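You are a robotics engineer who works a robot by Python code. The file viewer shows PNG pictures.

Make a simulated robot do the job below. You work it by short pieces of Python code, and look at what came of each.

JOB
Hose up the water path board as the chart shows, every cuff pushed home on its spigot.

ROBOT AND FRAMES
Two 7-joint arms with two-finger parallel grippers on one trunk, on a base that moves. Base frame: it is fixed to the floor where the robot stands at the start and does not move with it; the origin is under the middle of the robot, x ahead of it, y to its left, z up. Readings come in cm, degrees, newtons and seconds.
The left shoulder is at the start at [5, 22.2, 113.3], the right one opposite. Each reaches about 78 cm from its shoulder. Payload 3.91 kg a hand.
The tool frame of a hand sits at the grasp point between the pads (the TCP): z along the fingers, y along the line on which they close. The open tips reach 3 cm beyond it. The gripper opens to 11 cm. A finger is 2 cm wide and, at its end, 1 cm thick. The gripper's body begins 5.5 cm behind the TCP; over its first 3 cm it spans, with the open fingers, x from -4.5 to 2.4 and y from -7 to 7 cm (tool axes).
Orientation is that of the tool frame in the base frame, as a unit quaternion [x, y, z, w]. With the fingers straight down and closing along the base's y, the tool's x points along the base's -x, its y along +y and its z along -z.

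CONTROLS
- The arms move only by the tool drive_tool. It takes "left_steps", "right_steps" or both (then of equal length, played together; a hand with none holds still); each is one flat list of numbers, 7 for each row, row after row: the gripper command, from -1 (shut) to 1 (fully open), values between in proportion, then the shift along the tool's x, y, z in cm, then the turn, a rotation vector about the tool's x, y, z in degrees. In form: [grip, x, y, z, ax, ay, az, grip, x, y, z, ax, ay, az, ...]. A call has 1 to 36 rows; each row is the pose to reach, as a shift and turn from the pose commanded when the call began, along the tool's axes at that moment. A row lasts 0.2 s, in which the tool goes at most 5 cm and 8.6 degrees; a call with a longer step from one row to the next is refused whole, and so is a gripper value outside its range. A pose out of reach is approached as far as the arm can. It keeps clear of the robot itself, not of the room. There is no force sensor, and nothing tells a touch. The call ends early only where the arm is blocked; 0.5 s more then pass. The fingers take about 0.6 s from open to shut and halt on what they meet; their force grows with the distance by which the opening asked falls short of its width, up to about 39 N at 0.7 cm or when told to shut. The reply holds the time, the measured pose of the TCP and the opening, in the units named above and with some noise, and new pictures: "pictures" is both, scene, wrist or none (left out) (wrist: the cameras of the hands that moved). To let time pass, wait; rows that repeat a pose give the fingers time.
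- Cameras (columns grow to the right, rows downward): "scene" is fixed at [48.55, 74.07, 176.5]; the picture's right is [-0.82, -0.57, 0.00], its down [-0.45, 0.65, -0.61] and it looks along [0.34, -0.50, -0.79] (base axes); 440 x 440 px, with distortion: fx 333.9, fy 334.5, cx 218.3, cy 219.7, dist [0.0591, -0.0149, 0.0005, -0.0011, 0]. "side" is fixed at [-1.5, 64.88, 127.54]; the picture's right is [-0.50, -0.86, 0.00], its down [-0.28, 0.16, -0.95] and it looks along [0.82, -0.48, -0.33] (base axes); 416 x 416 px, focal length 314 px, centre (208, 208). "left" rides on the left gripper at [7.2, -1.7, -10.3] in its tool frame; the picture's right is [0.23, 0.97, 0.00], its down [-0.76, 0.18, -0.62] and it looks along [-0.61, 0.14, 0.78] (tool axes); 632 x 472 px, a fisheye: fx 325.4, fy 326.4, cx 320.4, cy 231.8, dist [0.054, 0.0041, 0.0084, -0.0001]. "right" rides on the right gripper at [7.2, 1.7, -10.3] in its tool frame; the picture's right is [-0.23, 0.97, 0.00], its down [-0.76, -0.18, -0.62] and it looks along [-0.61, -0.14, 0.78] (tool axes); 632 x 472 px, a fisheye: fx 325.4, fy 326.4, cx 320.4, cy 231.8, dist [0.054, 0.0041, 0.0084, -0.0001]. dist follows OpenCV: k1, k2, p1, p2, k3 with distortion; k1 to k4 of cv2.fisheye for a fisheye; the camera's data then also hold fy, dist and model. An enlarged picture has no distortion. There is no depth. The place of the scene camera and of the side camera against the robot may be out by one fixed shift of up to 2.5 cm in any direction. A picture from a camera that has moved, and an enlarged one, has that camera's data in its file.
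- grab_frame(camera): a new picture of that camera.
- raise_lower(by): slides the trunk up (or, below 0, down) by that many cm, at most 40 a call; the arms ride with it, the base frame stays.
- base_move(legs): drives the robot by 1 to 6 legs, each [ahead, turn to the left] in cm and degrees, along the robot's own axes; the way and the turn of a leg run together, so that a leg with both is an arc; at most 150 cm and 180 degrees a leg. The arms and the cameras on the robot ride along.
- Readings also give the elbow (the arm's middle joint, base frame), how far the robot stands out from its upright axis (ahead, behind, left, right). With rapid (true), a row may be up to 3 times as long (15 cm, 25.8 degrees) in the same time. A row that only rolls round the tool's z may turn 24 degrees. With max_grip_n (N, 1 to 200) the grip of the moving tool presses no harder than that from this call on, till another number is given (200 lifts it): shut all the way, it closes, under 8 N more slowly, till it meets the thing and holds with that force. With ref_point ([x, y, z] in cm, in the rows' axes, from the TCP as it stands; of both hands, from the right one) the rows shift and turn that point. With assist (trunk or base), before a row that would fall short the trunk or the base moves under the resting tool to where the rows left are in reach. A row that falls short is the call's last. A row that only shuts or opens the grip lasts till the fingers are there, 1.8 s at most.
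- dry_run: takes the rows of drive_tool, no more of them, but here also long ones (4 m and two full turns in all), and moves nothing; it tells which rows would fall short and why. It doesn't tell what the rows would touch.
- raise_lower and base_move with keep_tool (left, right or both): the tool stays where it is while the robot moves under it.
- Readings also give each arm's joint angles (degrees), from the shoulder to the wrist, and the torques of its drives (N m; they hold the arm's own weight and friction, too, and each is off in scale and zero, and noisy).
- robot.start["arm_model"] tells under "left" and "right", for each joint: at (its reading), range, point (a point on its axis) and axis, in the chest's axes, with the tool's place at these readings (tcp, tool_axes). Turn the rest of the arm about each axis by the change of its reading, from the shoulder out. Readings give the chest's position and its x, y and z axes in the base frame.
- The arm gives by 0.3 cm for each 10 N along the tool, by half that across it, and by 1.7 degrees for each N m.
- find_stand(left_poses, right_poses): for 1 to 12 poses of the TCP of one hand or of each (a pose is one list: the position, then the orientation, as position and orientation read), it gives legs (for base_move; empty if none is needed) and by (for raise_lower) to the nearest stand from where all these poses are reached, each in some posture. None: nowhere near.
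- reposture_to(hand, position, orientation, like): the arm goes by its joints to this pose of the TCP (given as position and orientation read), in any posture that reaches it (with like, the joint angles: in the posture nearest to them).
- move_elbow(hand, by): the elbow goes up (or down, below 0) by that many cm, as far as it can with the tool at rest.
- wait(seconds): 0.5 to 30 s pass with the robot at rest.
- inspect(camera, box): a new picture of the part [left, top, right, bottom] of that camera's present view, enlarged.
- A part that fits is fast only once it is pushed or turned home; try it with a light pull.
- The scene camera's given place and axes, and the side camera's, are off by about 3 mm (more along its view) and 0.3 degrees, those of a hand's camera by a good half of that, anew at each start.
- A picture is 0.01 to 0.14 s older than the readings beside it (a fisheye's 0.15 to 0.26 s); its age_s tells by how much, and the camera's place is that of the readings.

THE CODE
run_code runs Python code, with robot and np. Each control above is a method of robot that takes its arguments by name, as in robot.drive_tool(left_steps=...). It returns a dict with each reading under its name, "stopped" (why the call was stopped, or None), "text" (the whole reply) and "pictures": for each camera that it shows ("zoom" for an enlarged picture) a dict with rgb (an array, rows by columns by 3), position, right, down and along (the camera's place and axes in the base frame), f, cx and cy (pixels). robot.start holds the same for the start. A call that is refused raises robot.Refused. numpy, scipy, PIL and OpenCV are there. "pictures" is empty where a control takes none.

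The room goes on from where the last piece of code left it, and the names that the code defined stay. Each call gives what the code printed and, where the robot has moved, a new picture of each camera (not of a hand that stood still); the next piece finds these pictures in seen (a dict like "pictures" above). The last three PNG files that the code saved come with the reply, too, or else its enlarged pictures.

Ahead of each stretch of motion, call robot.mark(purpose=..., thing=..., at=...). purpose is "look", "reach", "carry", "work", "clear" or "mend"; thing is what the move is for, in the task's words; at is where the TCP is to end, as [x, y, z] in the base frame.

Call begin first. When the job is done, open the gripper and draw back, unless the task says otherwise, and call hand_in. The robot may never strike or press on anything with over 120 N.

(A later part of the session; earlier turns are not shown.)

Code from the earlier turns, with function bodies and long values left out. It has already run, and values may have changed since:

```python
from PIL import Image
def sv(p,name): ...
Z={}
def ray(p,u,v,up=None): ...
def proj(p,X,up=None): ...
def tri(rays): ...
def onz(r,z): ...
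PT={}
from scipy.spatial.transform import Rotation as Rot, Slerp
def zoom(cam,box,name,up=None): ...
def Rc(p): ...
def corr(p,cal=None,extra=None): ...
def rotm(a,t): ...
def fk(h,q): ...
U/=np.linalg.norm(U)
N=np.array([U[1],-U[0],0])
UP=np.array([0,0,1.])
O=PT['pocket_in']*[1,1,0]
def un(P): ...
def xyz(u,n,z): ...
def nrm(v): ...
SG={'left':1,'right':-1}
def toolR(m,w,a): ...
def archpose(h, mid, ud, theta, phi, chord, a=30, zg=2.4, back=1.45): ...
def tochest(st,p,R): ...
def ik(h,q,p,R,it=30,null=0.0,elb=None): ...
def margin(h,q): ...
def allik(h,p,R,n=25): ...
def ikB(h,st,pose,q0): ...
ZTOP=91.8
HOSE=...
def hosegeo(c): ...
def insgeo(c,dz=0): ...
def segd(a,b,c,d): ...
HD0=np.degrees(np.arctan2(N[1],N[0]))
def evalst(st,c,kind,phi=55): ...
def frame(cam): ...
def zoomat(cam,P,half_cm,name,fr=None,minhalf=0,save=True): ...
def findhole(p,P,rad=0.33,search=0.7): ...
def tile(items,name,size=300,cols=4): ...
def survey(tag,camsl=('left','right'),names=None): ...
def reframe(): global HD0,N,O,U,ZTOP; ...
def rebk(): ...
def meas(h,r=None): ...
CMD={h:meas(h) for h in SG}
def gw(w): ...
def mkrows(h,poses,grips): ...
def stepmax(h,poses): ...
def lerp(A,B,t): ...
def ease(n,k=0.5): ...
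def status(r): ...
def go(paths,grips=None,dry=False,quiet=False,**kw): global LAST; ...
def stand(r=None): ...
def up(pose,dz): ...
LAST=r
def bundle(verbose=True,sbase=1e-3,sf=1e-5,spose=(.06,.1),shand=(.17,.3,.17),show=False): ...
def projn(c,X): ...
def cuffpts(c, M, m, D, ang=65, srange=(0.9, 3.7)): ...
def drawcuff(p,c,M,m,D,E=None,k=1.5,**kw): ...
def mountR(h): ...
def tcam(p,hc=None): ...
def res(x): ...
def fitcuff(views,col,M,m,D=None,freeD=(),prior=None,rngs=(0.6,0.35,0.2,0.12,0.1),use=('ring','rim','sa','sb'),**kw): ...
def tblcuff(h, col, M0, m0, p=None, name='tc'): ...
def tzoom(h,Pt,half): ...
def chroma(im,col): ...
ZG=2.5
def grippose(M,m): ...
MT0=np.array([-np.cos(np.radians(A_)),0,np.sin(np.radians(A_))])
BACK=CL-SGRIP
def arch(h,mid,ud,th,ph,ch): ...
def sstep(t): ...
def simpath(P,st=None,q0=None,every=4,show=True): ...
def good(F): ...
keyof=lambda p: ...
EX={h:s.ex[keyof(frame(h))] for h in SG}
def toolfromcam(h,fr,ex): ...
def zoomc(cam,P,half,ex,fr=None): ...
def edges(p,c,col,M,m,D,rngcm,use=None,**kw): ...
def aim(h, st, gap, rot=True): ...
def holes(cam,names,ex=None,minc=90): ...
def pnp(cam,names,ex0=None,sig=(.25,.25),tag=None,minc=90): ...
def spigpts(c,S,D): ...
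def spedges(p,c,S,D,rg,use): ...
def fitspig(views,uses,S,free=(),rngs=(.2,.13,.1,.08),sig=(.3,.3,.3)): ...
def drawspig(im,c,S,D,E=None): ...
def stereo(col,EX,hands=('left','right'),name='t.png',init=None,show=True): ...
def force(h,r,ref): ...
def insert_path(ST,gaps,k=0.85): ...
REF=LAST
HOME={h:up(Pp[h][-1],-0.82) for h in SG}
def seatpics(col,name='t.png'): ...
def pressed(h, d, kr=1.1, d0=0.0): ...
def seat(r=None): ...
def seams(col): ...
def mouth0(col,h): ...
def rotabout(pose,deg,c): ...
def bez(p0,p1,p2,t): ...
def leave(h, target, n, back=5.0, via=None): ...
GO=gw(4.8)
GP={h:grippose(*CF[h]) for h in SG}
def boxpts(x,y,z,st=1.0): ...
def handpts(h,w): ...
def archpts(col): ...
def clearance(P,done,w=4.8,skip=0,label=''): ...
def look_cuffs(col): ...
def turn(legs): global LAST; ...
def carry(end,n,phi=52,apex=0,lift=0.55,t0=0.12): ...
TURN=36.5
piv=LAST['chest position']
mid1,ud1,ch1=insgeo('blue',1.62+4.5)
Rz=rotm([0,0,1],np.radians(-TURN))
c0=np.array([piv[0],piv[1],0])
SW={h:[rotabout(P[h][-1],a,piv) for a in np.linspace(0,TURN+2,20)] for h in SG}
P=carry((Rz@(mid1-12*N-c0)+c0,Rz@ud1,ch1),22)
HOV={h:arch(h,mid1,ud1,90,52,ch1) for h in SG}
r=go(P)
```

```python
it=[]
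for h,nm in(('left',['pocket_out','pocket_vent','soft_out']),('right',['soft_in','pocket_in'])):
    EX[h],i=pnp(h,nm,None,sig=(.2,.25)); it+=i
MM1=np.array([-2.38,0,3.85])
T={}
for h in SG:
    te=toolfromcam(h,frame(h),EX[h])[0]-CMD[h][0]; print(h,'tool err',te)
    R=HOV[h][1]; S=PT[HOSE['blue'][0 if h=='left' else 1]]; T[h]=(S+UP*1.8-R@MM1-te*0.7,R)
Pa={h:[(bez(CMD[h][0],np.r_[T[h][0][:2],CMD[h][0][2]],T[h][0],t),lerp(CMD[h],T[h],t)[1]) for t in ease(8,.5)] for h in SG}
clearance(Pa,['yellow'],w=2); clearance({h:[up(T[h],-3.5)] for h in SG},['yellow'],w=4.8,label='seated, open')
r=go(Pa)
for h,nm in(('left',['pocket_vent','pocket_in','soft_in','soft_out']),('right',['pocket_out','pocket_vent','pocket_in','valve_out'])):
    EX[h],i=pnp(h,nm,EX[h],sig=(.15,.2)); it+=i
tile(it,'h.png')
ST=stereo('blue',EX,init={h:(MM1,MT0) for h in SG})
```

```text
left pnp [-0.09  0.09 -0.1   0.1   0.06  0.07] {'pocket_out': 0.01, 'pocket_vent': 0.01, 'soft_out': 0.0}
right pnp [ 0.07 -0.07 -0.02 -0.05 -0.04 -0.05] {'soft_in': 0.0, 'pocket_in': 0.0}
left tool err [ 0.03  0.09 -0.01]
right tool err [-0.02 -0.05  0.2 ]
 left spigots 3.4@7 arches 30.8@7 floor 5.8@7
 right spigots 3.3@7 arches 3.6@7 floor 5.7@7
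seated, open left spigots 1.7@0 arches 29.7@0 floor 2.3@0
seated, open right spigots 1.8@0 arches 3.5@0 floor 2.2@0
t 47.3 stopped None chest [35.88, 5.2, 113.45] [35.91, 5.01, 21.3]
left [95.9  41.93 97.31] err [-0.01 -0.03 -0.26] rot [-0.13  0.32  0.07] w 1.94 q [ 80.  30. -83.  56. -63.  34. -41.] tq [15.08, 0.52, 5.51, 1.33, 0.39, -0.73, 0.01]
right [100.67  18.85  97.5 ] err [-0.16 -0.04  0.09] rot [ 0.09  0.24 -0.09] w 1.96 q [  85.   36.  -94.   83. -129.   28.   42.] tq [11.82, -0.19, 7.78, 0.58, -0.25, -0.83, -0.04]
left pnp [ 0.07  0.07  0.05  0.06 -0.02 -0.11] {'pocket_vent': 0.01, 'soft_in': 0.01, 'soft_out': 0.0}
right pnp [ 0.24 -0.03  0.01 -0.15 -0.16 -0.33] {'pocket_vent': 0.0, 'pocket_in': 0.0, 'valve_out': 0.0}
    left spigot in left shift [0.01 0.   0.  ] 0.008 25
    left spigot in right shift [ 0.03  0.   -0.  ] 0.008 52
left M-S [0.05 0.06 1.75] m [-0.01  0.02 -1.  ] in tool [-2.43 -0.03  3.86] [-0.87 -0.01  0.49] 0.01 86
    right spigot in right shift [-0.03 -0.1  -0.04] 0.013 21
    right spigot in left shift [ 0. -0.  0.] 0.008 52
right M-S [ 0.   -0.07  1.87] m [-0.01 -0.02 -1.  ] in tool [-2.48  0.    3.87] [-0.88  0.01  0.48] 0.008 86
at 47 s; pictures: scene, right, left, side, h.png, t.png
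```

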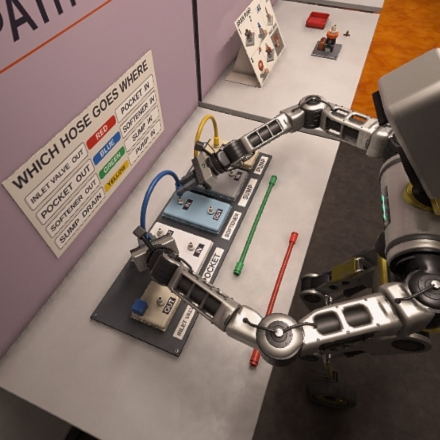

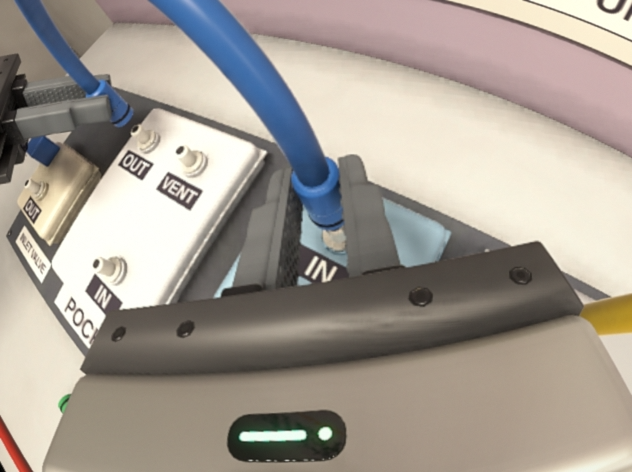

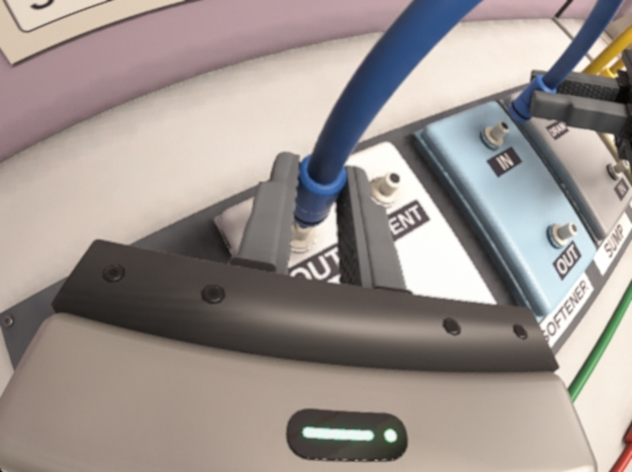

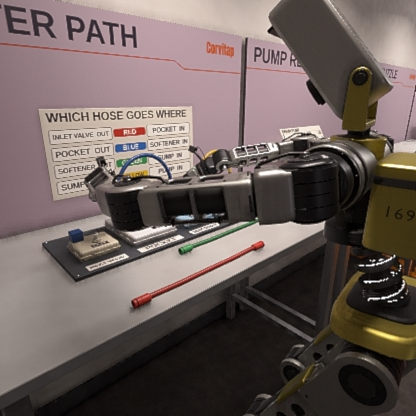

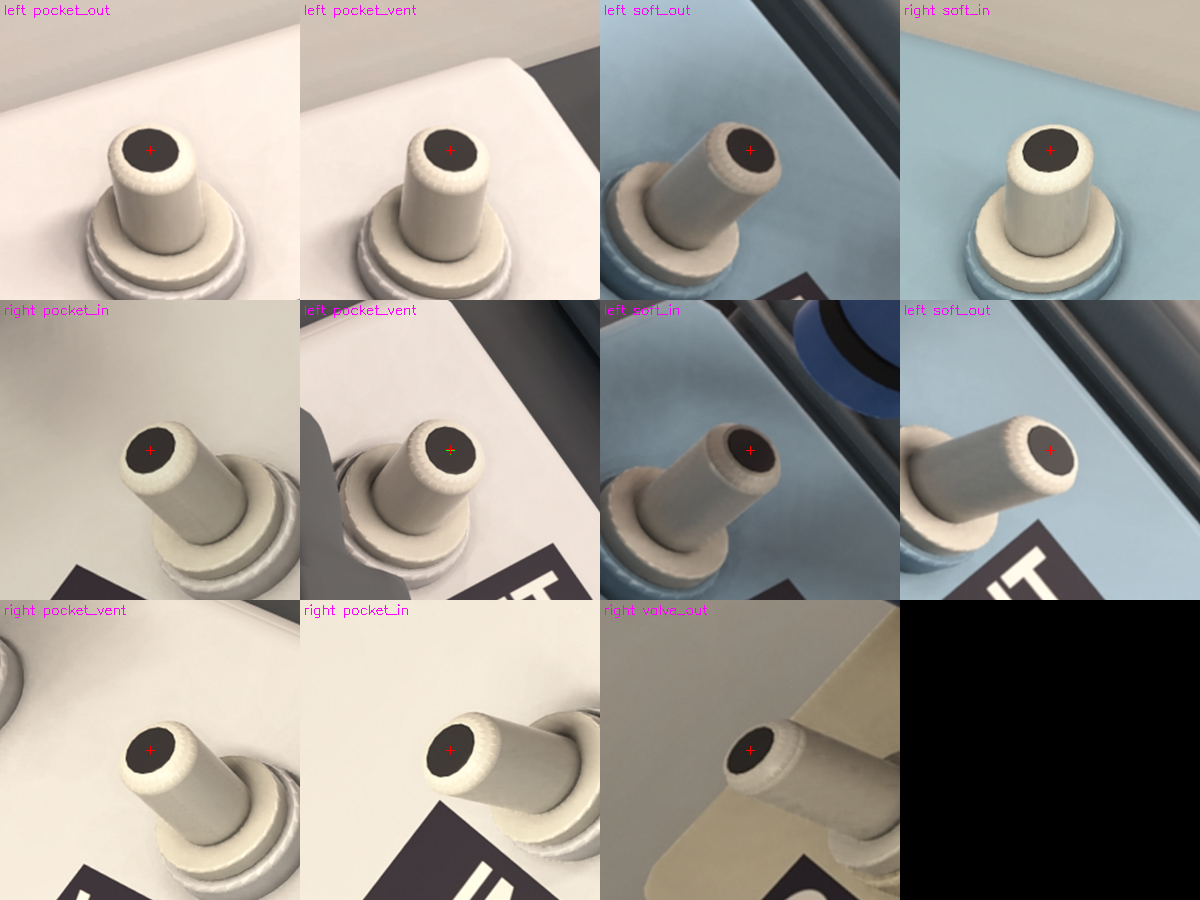

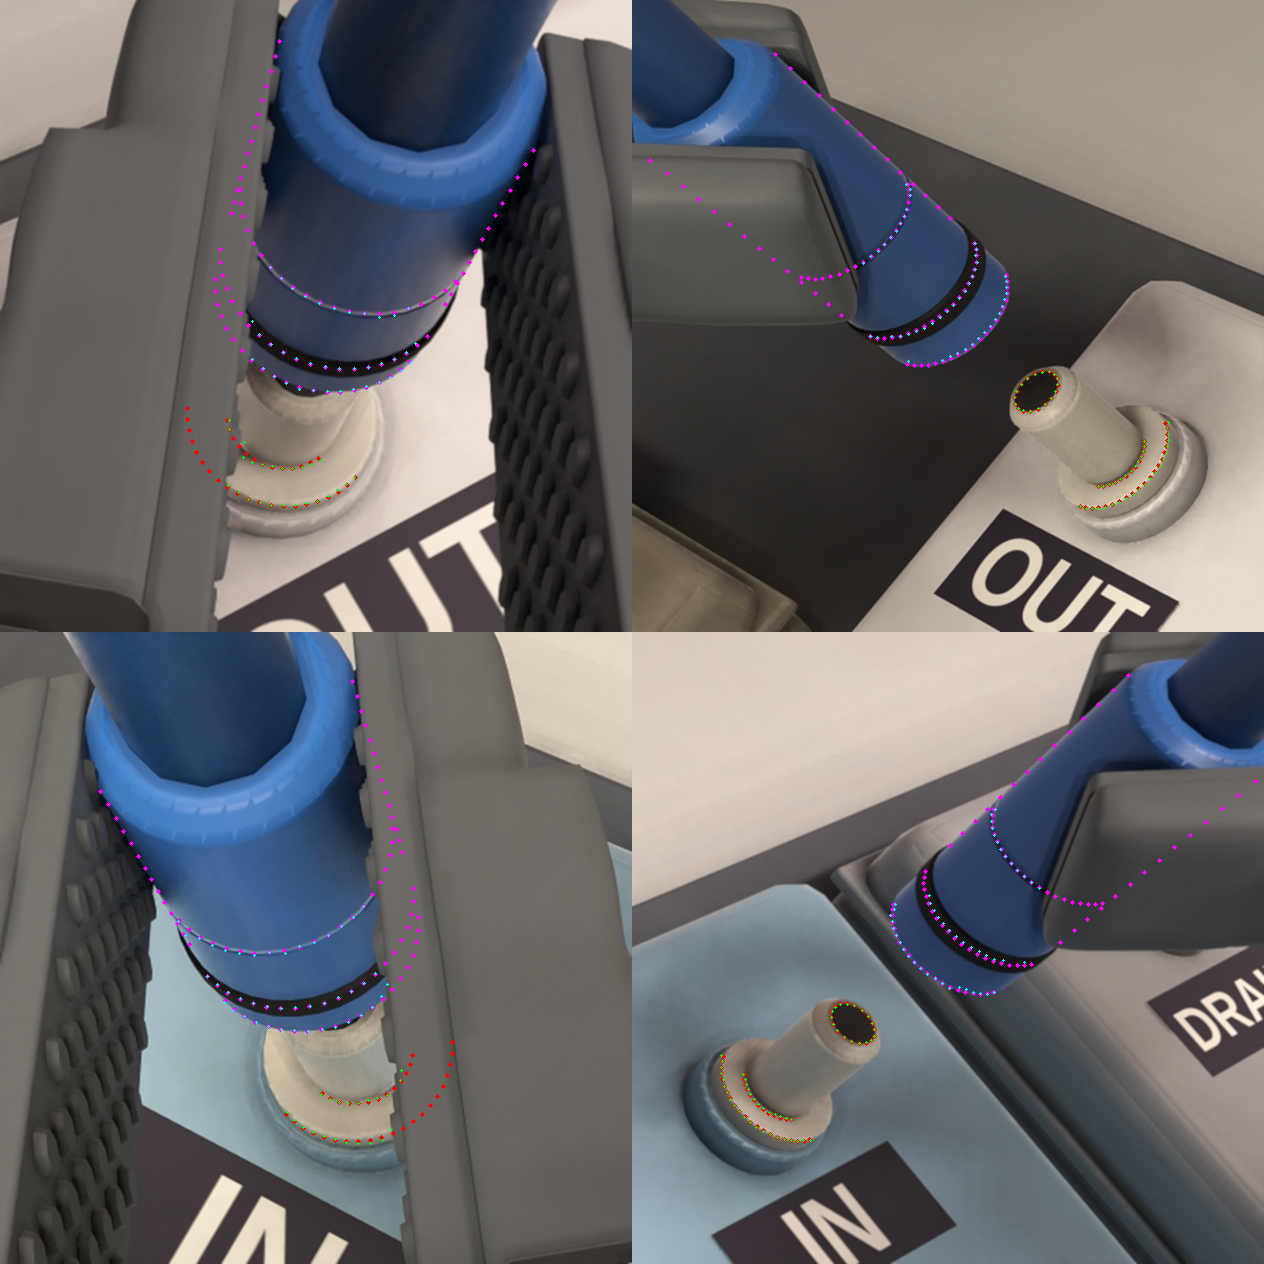

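```python
def pushhome(col,what,depth=1.9):
    global REF,HOME
    REF=LAST; z0={h:meas(h)[0][2]-(ST[h]['M']-ST[h]['S'])[2] for h in SG}   # reading at which the mouth meets the spigot top
    Pp=insert_path(ST,[1.1,0.5,0.1,-0.35,-0.9]); HOME={h:up(Pp[h][-1],-0.72) for h in SG}
    robot.mark(purpose='work',thing=f'push the {col} cuffs home on {what}',at=[round(float(v),1) for v in HOME['right'][0]])
    r=go(Pp,quiet=True); ins={h:z0[h]-meas(h)[0][2] for h in SG}; print('entered',ins,{h:force(h,r,REF) for h in SG})
    if min(ins.values())<0.3: print('NOT ENTERED'); seatpics(col); return False
    r=go({h:[pressed(h,d) for d in(-0.3,0.2,0.7,1.2,1.6,depth,depth)] for h in SG}); seat(); print('entered',{h:z0[h]-meas(h)[0][2] for h in SG})
    Image.fromarray(seams(col)).save('t.png'); return True
pushhome('blue','POCKET OUT and SOFTENER IN')
```

```text
entered {'left': np.float64(0.34443599557432947), 'right': np.float64(0.5321300050379847)} {'left': array([ 1.5 ,  0.36, -4.44]), 'right': array([ 0.18,  0.16, -4.68])}
t 50.3 stopped None chest [35.36, 4.92, 113.23] [35.91, 5.0, 21.3]
left [95.79 41.89 94.08] err [-0.21  0.05  1.7 ] rot [-0.89 -2.02  0.08] w 1.94 q [ 76.  28. -81.  52. -62.  32. -46.] tq [1.33, 0.53, -3.81, 0.2, -1.24, 2.12, 0.0]
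right [100.64  18.92  94.11] err [-0.29 -0.14  2.01] rot [ 1.76 -1.64 -0.06] w 1.96 q [  81.   35.  -95.   80. -134.   25.   44.] tq [0.04, -1.18, -4.14, 0.44, 0.97, 2.98, -0.03]
left F [ -0.16  -0.86 -21.4 ] mouth from home [-0.06 -0.01 -0.12] tilt [ 0.03 -0.14  0.08]
right F [ -2.07  -2.12 -21.48] mouth from home [-0.17 -0.02  0.2 ] tilt [ 0.16 -0.29 -0.06]
entered {'left': np.float64(1.48443599557433), 'right': np.float64(1.5221300050379796)}
at 50 s; pictures: scene, right, left, side, t.png
```

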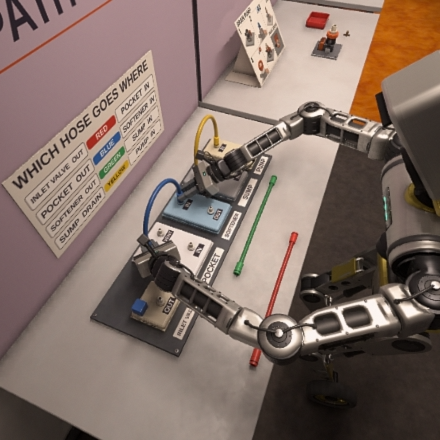

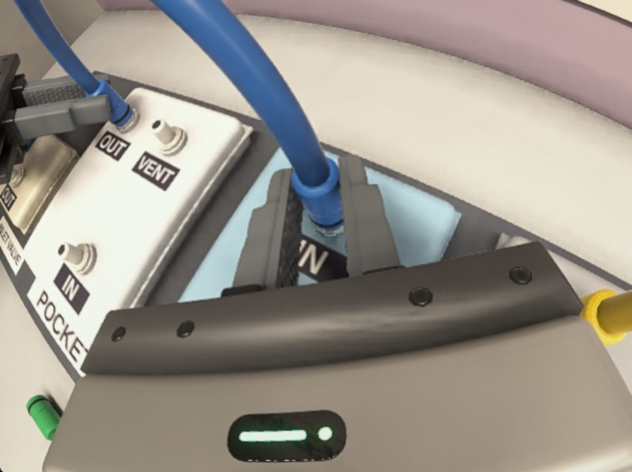

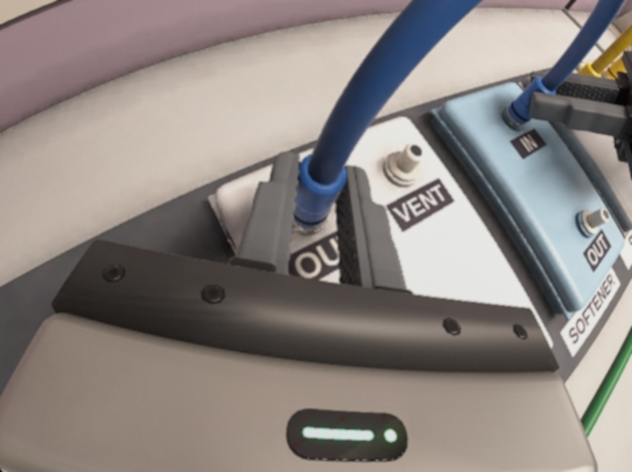

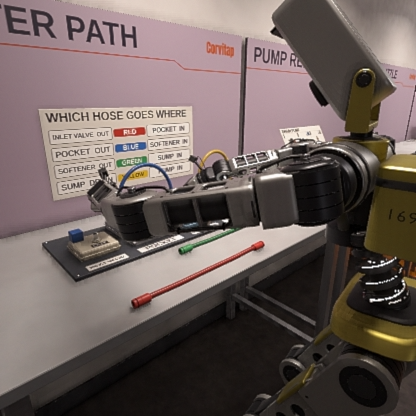

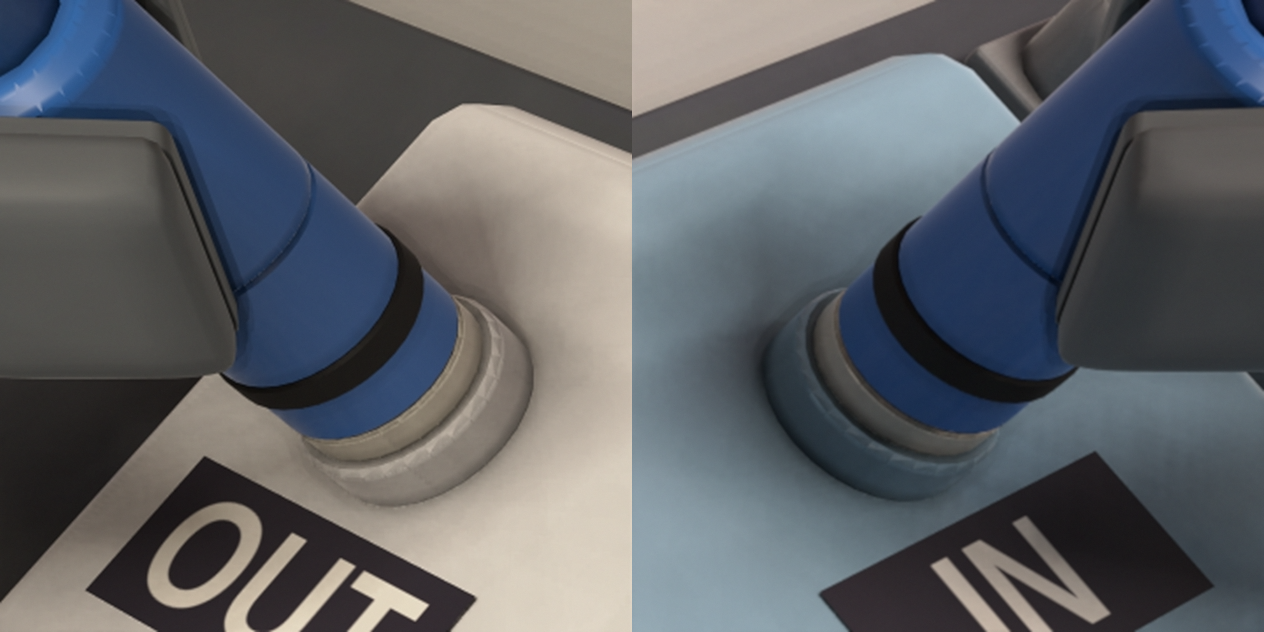

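```python
def pulltest(col):
    robot.mark(purpose='work',thing=f'light pull on the {col} cuffs',at=[round(float(v),1) for v in HOME['right'][0]])
    z={h:meas(h)[0][2] for h in SG}; off={h:z[h]-HOME[h][0][2] for h in SG}
    r=go({h:[pressed(h,d) for d in(1.0,0.2,-0.25-off[h],-0.45-off[h],-0.45-off[h])] for h in SG},quiet=True); seat(); print('rose',{h:round(meas(h)[0][2]-z[h],2) for h in SG})
    for h in SG: HOME[h]=up(HOME[h],off[h]-0.1)
    Image.fromarray(seams(col)).save('t.png')
pulltest('blue')
CF={h:mouth0('red',h) for h in SG}; GP={h:grippose(*CF[h]) for h in SG}
def leave(h,target,n,back=5.0,rise=0.0,side=None):
    p,R=up(HOME[h],0.1); P=[(p,R),(p,R)]+[(p-R[:,2]*d,R) for d in(0.6,2.4,back)]
    A=P[-1]; c1=A[0]-R[:,2]*7+UP*rise; c2=target[0]+UP*(7+rise)
    for i in range(1,n+1):
        t=i/n; s_=1-(1-t)**1.35; q=(1-s_)**3*A[0]+3*s_*(1-s_)**2*c1+3*s_**2*(1-s_)*c2+s_**3*target[0]
        tr=min(1,t/0.9); P.append((q,lerp(A,target,0.6*tr+0.4*sstep(tr))[1]))
    return P
Pl={h:leave(h,up(GP[h],4),19) for h in SG}
for h in SG: print(h,np.array([un(p[0]+p[1][:,2]*3) for p in Pl[h][3::2]]).round(1).tolist())
print(simpath(Pl)); clearance(Pl,['yellow','blue'],skip=4); go(Pl,{h:[-1]+[GO]*(len(Pl[h])-1) for h in SG},dry=True)
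```

```text
left F [-2.2   1.63  3.83] mouth from home [-0.06  0.01 -0.11] tilt [-0.05  0.14 -0.13]
right F [3.1  4.11 3.83] mouth from home [-0.16 -0.05  0.31] tilt [-0.27  0.64 -0.03]
rose {'left': np.float64(0.02), 'right': np.float64(0.15)}
left [[6.9, 9.7, 93.8], [9.1, 6.5, 95.6], [11.0, 1.9, 96.2], [13.0, -3.9, 96.2], [14.9, -10.1, 95.7], [16.8, -16.0, 95.0], [18.4, -21.0, 94.0], [19.7, -24.7, 92.8], [20.6, -27.1, 91.6], [21.2, -28.2, 90.4], [21.3, -28.4, 89.5]]
right [[-15.9, 9.8, 93.8], [-18.0, 6.6, 95.6], [-18.6, 2.2, 96.2], [-18.6, -3.6, 96.2], [-18.3, -9.8, 95.8], [-17.9, -15.5, 95.0], [-17.5, -20.4, 94.0], [-17.3, -24.1, 92.8], [-17.3, -26.4, 91.6], [-17.4, -27.5, 90.4], [-17.4, -27.7, 89.5]]
left 3 [ 76.  34. -81.  61. -66.  32. -41.] 0.0 [30. 37. -6.]
left 7 [ 84.  48. -85.  80. -75.  44. -32.] 0.0 [26. 43. -2.]
left 11 [ 91.  61. -88. 101. -86.  66. -30.] 0.0 [21. 47.  0.]
left 15 [ 96.  68. -92. 119. -95.  88. -31.] 0.0 [18. 49.  1.]
left 19 [ 100.   65. -104.  129. -104.  101.  -30.] 0.0 [19. 48.  2.]
left 23 [ 102.   60. -115.  131. -109.  102.  -28.] 0.0 [21. 47.  3.]
right 3 [  77.   40.  -86.   88. -134.   31.   40.] 0.0 [ 29. -40.  -5.]
right 7 [  83.   48.  -86.  105. -121.   48.   30.] 0.0 [ 26. -43.  -2.]
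right 11 [  93.   44.  -89.  119. -107.   74.   26.] 0.0 [ 28. -41.   1.]
right 15 [103.  27. -98. 121. -89.  88.  28.] 0.0 [ 32. -34.   6.]
right 19 [ 108.    8. -108.  113.  -73.   91.   23.] 0.0 [ 33. -24.   9.]
right 23 [ 108.    0. -114.  108.  -69.   91.   18.] 0.0 [ 34. -20.   8.]
{'left': (11, array([ 102.43,   59.87, -114.85,  130.67, -108.55,  101.87,  -28.08])), 'right': (22, array([ 107.51,    0.2 , -113.79,  108.41,  -69.33,   91.08,   18.  ]))}
 left spigots 4.5@4 arches 3.0@4 floor 4.1@23
 right spigots 3.6@7 arches 3.0@4 floor 4.1@23
{'left': array([3.1, 7.1]), 'right': array([2.9, 7.1])}
every row is in reach
at 51 s; pictures: scene, side, t.png
```

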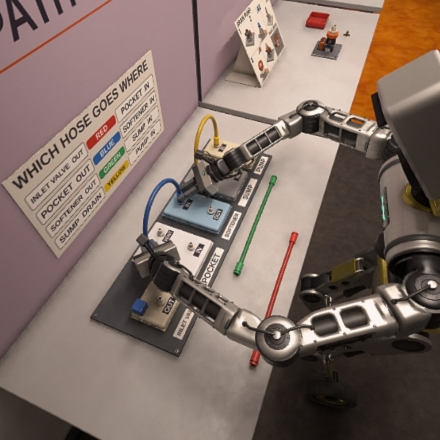

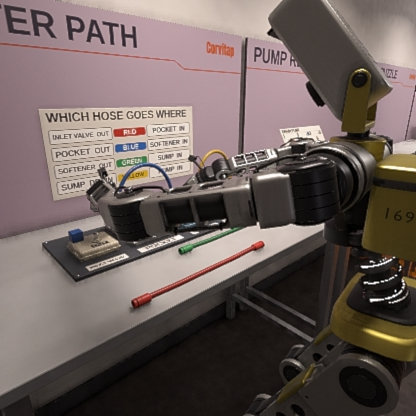

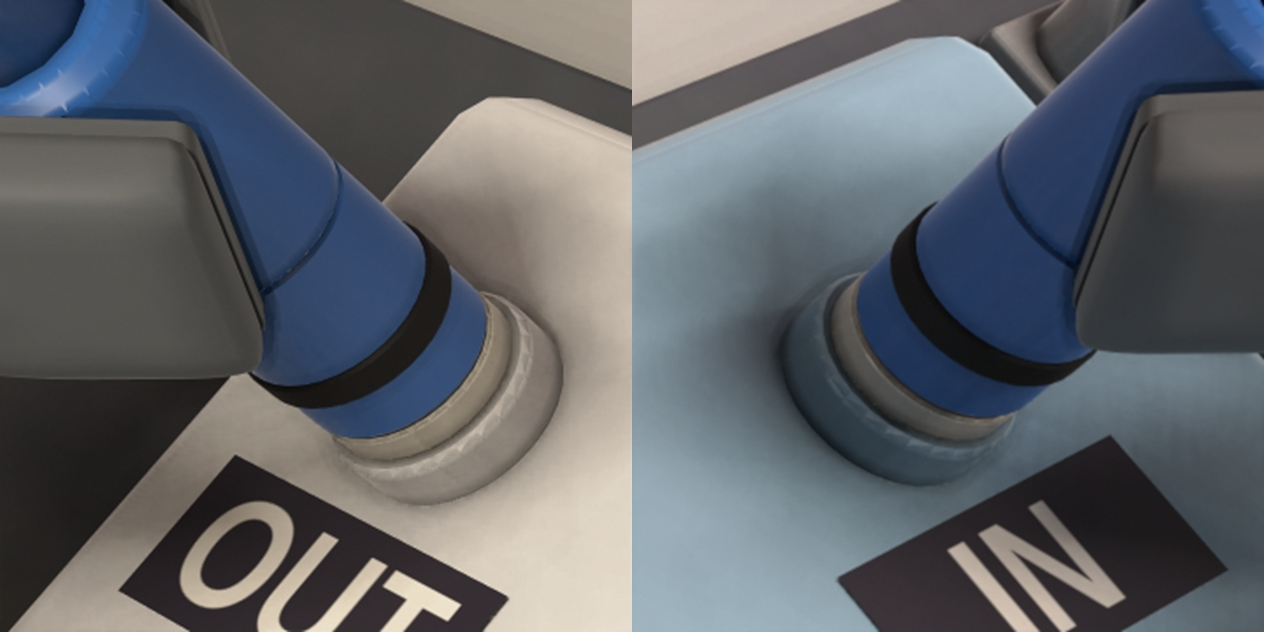

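```python
def leave_go(Pl,col,nxt):
    robot.mark(purpose='clear',thing=f'{col} hose',at=[round(float(v),1) for v in Pl['right'][4][0]])
    r=go({h:Pl[h][:5] for h in SG},{h:[-1]+[GO]*4 for h in SG},quiet=True)
    if r['stopped']: return
    robot.mark(purpose='reach',thing=f'{nxt} hose, both cuffs',at=[round(float(v),1) for v in GP['right'][0]])
    r=go({h:Pl[h][5:] for h in SG})
leave_go(Pl,'blue','red'); look_cuffs('red')
```

```text
t 57.6 stopped None chest [35.84, 5.18, 113.39] [35.91, 5.0, 21.3]
left [56.36 46.64 92.16] err [-0.12  0.18  0.07] rot [-0.33  0.22  0.03] w 4.75 q [ 103.   60. -115.  130. -108.  102.  -29.] tq [7.92, -0.76, 4.88, 0.53, -0.17, 0.33, 0.02]
right [64.17 11.76 92.33] err [-0.22  0.06  0.24] rot [ 0.15  0.17 -0.34] w 4.76 q [ 102.    2. -108.  108.  -73.   98.   20.] tq [8.56, 0.58, 5.7, -0.89, 0.11, 0.56, -0.01]
left mouth [ 23.33 -28.29  85.85] moved [ 0.17 -0.29 -0.07] dir -0.8 0.003 70
right mouth [-19.93 -27.7   85.67] moved [-0.02 -0.15 -0.25] dir 0.6 0.002 69
at 58 s; pictures: scene, right, left, side, t.png
```

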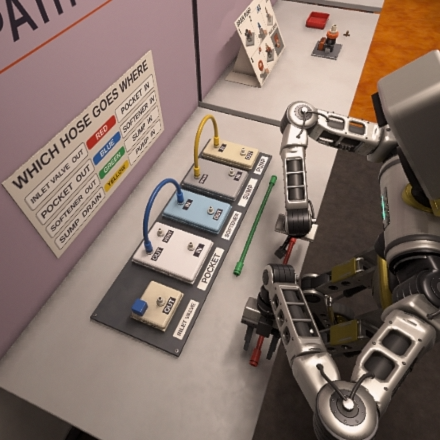

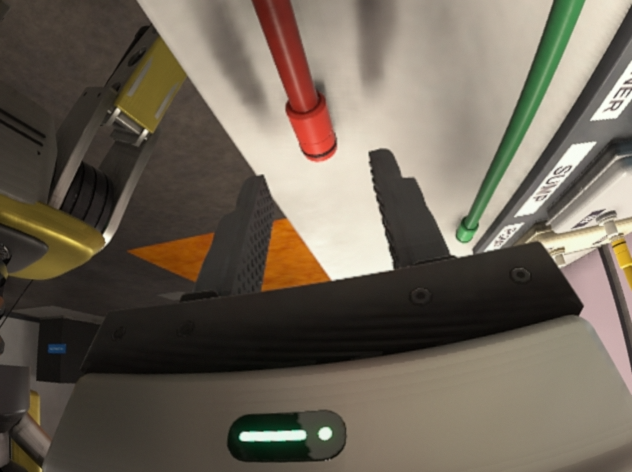

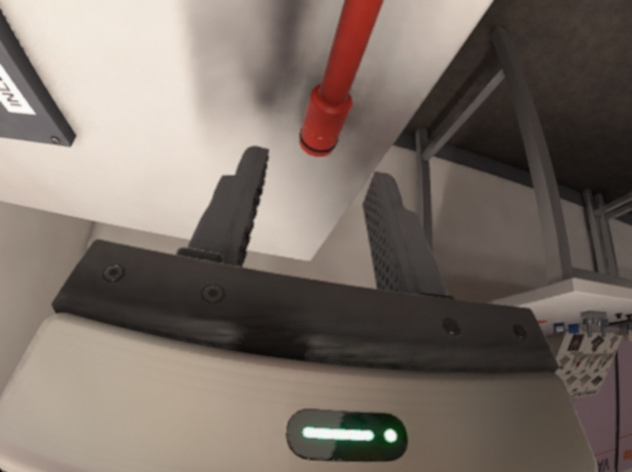

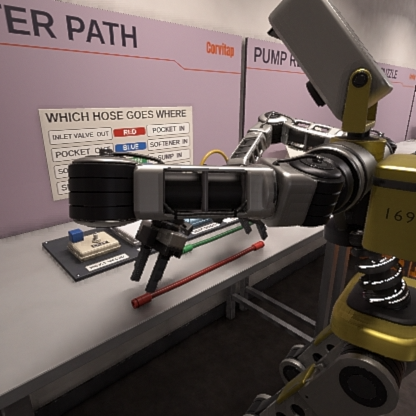

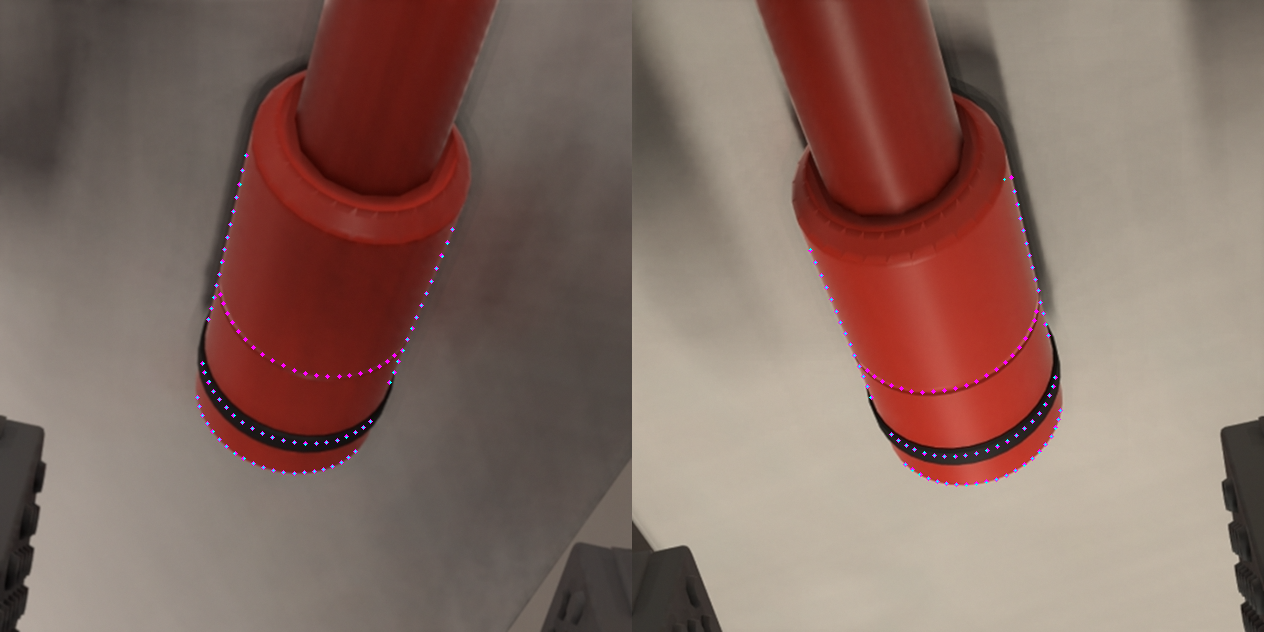

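```python
GP['left']=up(GP['left'],0.05); GP['right']=up(GP['right'],0.1)
r=go({h:[lerp(CMD[h],GP[h],t) for t in(.25,.6,.87,1,1,1)] for h in SG},{h:[GO,GO,gw(4.2),gw(3.4),gw(2.6),-1] for h in SG})
def plan_front(col,phi,n=24,gap=1.8):
    mid1,ud1,ch1=insgeo(col,1.62+gap+0.1)
    P=carry((mid1,ud1,ch1),n,phi=phi,apex=3.0); return P
for phi in({'left':44,'right':40},{'left':48,'right':44}):
    P=plan_front('red',phi); print(phi,simpath(P,show=False)); clearance(P,['yellow','blue'],w=2,skip=2); clearance({h:[up(P[h][-1],-3.5)] for h in SG},['yellow','blue'],label='seated')
P=plan_front('red',{'left':44,'right':40})
for h in SG: print(h,np.array([un(p[0]+p[1]@MM1) for p in P[h][2::3]]).round(1).tolist())
go(P,dry=True)
```

```text
t 59.6 stopped None chest [35.84, 5.18, 113.39] [35.91, 5.01, 21.3]
left [56.64 46.16 88.19] err [0.   0.   0.12] rot [-0.11  0.41 -0.04] w 1.92 q [  97.   58. -117.  128. -114.   98.  -26.] tq [8.34, -0.72, 4.49, 0.78, -0.2, 0.37, -0.04]
right [64.11 11.71 88.08] err [-0.28  0.15  0.14] rot [-0.02  0.13 -0.06] w 1.97 q [  97.    1. -113.  106.  -78.   94.   21.] tq [8.85, 0.51, 5.72, -0.14, 0.15, 0.54, -0.03]
{'left': 44, 'right': 40} {'left': (14, array([ 73.01,  54.72, -74.39,  68.68, -48.63,  49.31, -63.75])), 'right': (22, array([  77.76,   21.92,  -85.82,   91.7 , -141.52,   40.7 ,   48.12]))}
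 left spigots 3.4@23 arches 15.0@23 floor 5.8@23
 right spigots 3.4@23 arches 9.8@23 floor 5.8@2
seated left spigots 1.8@0 arches 15.1@0 floor -0.8@0
seated right spigots 1.8@0 arches 9.8@0 floor 2.3@0
{'left': 48, 'right': 44} {'left': (14, array([ 72.63,  56.65, -74.9 ,  73.33, -51.97,  44.02, -57.86])), 'right': (18, array([  78.77,   20.79,  -87.43,   92.62, -146.33,   44.4 ,   55.82]))}
 left spigots 3.4@23 arches 14.9@23 floor 5.8@23
 right spigots 3.4@23 arches 10.1@23 floor 5.8@2
seated left spigots 1.8@0 arches 14.9@0 floor -0.8@0
seated right spigots 1.8@0 arches 10.0@0 floor 2.3@0
left [[23.3, -28.3, 91.3], [23.3, -26.6, 95.0], [23.3, -22.5, 97.1], [23.0, -17.0, 97.6], [22.2, -11.0, 96.9], [21.1, -5.5, 95.9], [19.8, -1.5, 94.8], [19.0, 0.1, 93.6]]
right [[-19.9, -27.7, 91.2], [-19.0, -26.1, 95.0], [-16.7, -22.1, 97.1], [-13.4, -16.7, 97.6], [-9.3, -10.9, 96.9], [-5.2, -5.5, 95.9], [-1.6, -1.5, 94.8], [-0.0, -0.0, 93.6]]
{'left': array([2.1, 5.6]), 'right': array([2.2, 5.6])}
every row is in reach
at 60 s; pictures: scene, right, left, side
```

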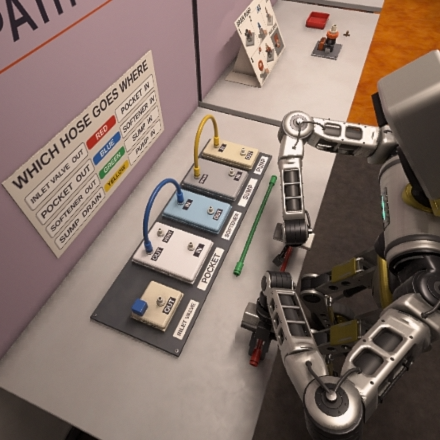

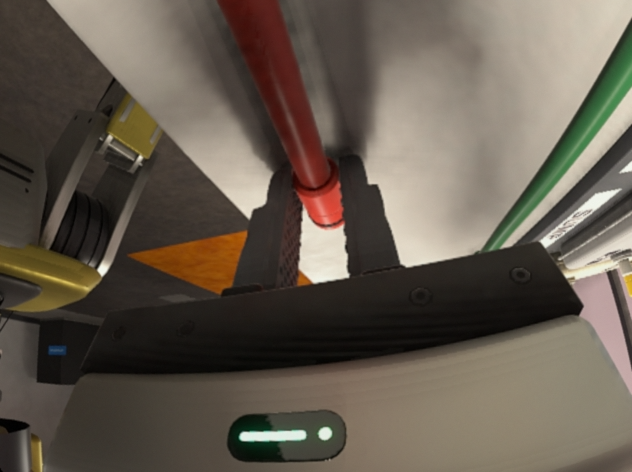

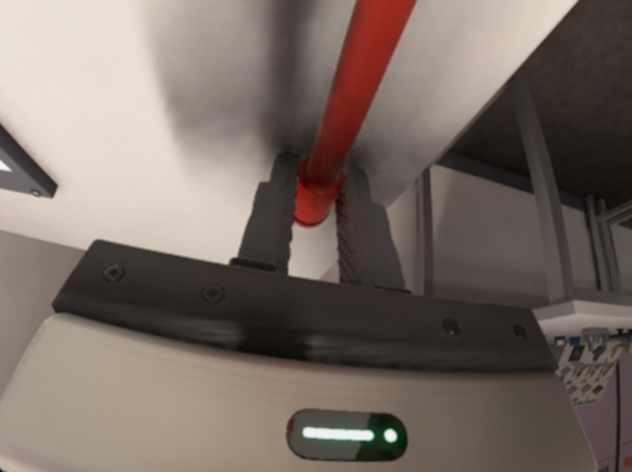

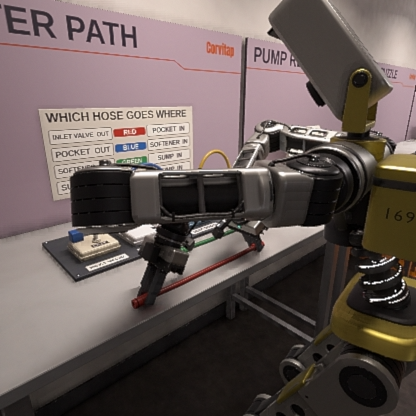

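```python
CB=[]
for a,b in[((230,720),(192,345)),((186,818),(104,368)),((99,778),(67,340)),((152,686),(155,320))]:
    X,e=tri([ray(corr(Z['s1']),*a),ray(corr(Z['d1']),*b)]); CB.append(un(X)); print(un(X),np.round(e,2))
CB=np.array(CB); lo=CB.min(0)-.1;hi=CB.max(0)+.1; lo[2]=89
def cubed(pose,w):
    Fp,Bp=handpts('left',w); X=np.vstack([Fp,Bp])@pose[1].T+pose[0]; Y=np.c_[(X-O)@U,(X-O)@N,X[:,2]]
    return np.linalg.norm(np.maximum(0,np.maximum(lo-Y,Y-hi)),axis=1).min()
mid1,ud1,ch1=insgeo('red',0)
for phi in(44,52,60,68):
    ps=arch('left',mid1,ud1,90,phi,ch1); q,e,_=ikB('left',stand(),ps,np.array([73,55,-74,69,-49,49,-64.]))
    print(phi,[round(cubed(ps,w),1) for w in(2,3,3.4,4.8)],[round(cubed((ps[0]-ps[1][:,2]*d,ps[1]),3.4),1) for d in(1,2,3,5)],q)
```

```text
[21.39  2.73 92.17] [0.05 0.05]
[24.51  2.3  92.37] [0.14 0.14]
[24.55  5.28 92.45] [0.05 0.05]
[21.48  5.42 92.31] [0.05 0.05]
44 [np.float64(1.1), np.float64(0.6), np.float64(0.4), np.float64(0.0)] [np.float64(0.7), np.float64(1.4), np.float64(2.1), np.float64(3.6)] [ 64.99  52.53 -67.03  66.49 -52.03  49.51 -66.44]
52 [np.float64(1.1), np.float64(0.6), np.float64(0.4), np.float64(0.0)] [np.float64(0.9), np.float64(1.8), np.float64(2.6), np.float64(4.2)] [ 64.25  56.32 -69.1   75.57 -58.45  38.57 -54.29]
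60 [np.float64(1.1), np.float64(0.6), np.float64(0.4), np.float64(0.0)] [np.float64(1.2), np.float64(2.1), np.float64(3.0), np.float64(4.8)] [ 65.79  59.14 -73.63  83.19 -70.19  28.71 -36.71]
68 [np.float64(1.1), np.float64(0.8), np.float64(0.7), np.float64(0.4)] [np.float64(1.6), np.float64(2.5), np.float64(3.4), np.float64(5.3)] [ 68.78  60.75 -79.23  89.54 -93.    22.3   -8.26]
at 60 s; pictures: none, as the robot has not moved
```

```python
P=plan_front('red',{'left':57,'right':44},n=23); print(simpath(P,show=False),min(cubed(p,2) for p in P['left']))
d=go(P,dry=True)
if 'every row is in reach' in d['text']:
    robot.mark(purpose='carry',thing='red hose to INLET VALVE OUT and POCKET IN',at=[round(float(v),1) for v in P['right'][-1][0]])
    r=go(P); it=[]
    for h,nm in(('left',['pocket_in','pocket_vent','soft_out']),('right',['valve_out','pocket_vent'])):
        EX[h],i=pnp(h,nm,None,sig=(.2,.25),minc=60); it+=i
    if it: tile(it,'h.png')
    ST=stereo('red',EX,init={h:(MM1,MT0) for h in SG})
```

```text
{'left': (14, array([ 73.33,  60.02, -77.83,  82.46, -63.48,  33.15, -40.62])), 'right': (18, array([  78.91,   20.79,  -87.61,   92.62, -146.32,   44.32,   55.98]))} 2.9212674732171235
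{'left': array([2.2, 6.3]), 'right': array([2.3, 5.9])}
every row is in reach
t 64.6 stopped None chest [35.9, 5.24, 113.39] [35.91, 5.0, 21.3]
left [82.34 52.43 97.56] err [-0.08  0.09 -0.01] rot [-0.1   0.05 -0.09] w 1.92 q [ 85.  60. -95.  83. -52.  28. -46.] tq [11.28, 0.04, 6.84, 0.54, 0.45, -0.55, 0.0]
right [86.87 31.14 97.7 ] err [-0.23  0.04  0.13] rot [ 0.13  0.05 -0.26] w 1.97 q [  81.   21.  -90.   93. -147.   44.   59.] tq [11.35, -1.0, 7.59, 0.85, -0.44, -0.71, -0.09]
left pnp [-0.08  0.17  0.12 -0.    0.07  0.19] {'pocket_in': 0.01, 'pocket_vent': 0.01}
right pnp [ 0.15  0.12 -0.04  0.04 -0.07 -0.11] {'valve_out': 0.0, 'pocket_vent': 0.0}
    left spigot in left shift [-0.12  0.04 -0.05] 0.005 26
    left spigot in right shift [-0.01 -0.01 -0.01] 0.006 52
left M-S [0.06 0.1  1.76] m [-0.01  0.01 -1.  ] in tool [-2.64  0.01  4.08] [-0.87 -0.01  0.49] 0.007 91
    right spigot in right shift [ 0.08 -0.04 -0.  ] 0.015 15
    right spigot in left shift [0.02 0.   0.01] 0.005 40
right M-S [-0.2  -0.02  2.17] m [ 0.   -0.02 -1.  ] in tool [-2.35  0.05  3.72] [-0.88  0.02  0.48] 0.007 92
at 65 s; pictures: scene, right, left, side, h.png, t.png
```

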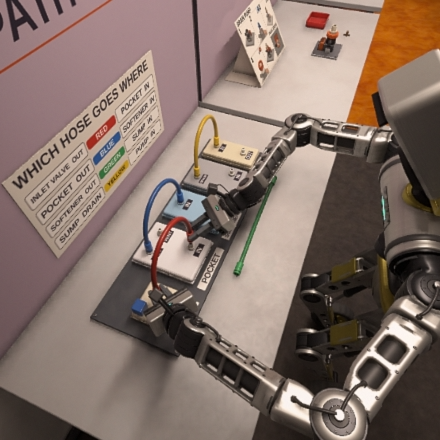

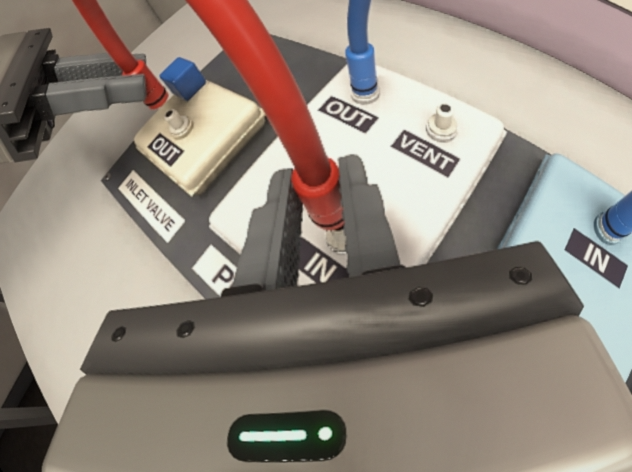

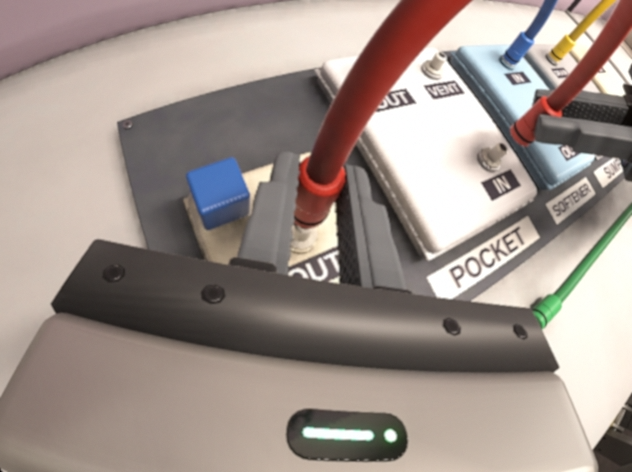

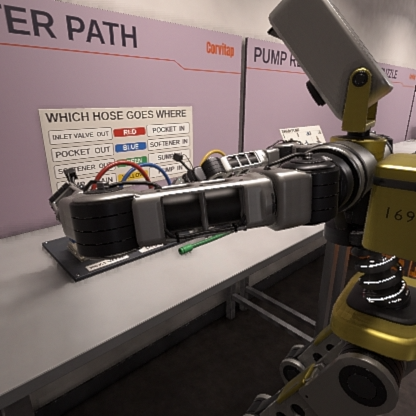

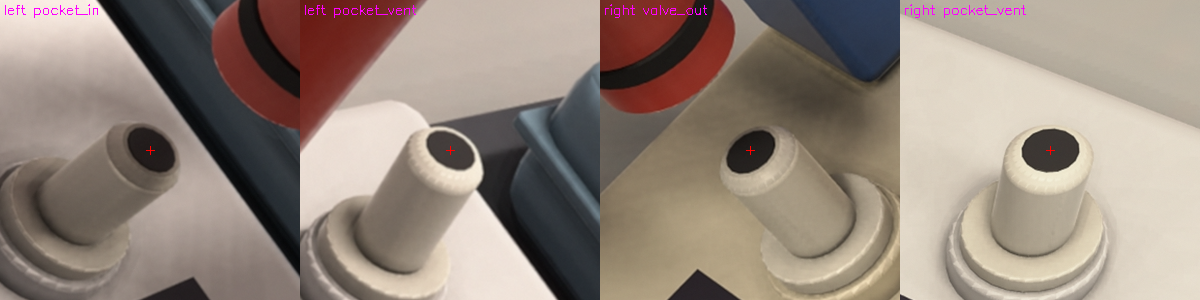

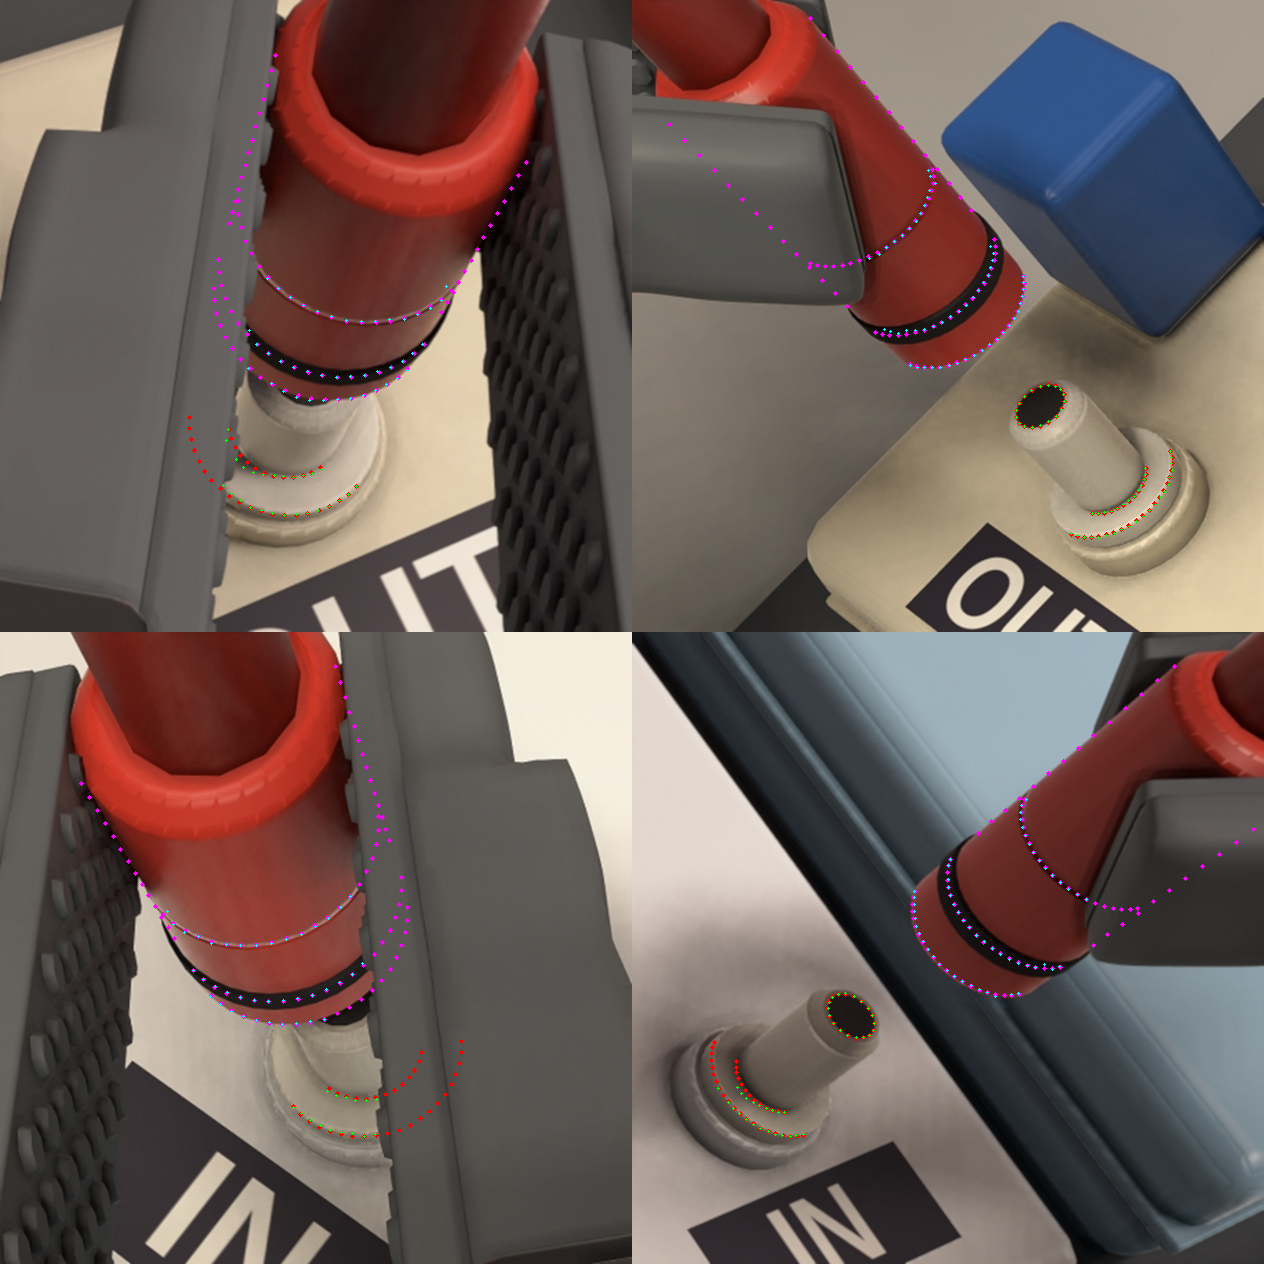

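```python
pushhome('red','INLET VALVE OUT and POCKET IN')
```

```text
entered {'left': np.float64(0.5467990640422471), 'right': np.float64(0.700759234909313)} {'left': array([-0.27,  1.65, -4.23]), 'right': array([ 2.86,  3.76, -5.25])}
t 67.9 stopped None chest [35.41, 4.83, 113.12] [35.91, 5.01, 21.3]
left [82.2  52.21 94.36] err [-0.31  0.01  1.99] rot [-0.39 -2.09  0.19] w 1.91 q [ 79.  59. -92.  80. -50.  26. -52.] tq [-1.24, 0.43, -4.84, -0.23, -1.34, 1.86, -0.07]
right [86.97 31.05 94.18] err [-0.38 -0.19  2.23] rot [ 1.93 -1.48  0.09] w 1.97 q [  77.   20.  -92.   90. -152.   40.   61.] tq [-0.17, -0.38, -6.12, -1.46, 2.2, 2.39, -0.21]
left F [  0.65   1.14 -23.42] mouth from home [-0.15 -0.01  0.17] tilt [ 0.37 -0.14  0.2 ]
right F [  0.04  -1.93 -25.09] mouth from home [-0.28 -0.06  0.41] tilt [ 0.16 -0.36  0.08]
entered {'left': np.float64(1.4367990640422477), 'right': np.float64(1.3507592349093045)}
at 68 s; pictures: scene, right, left, side, t.png
```

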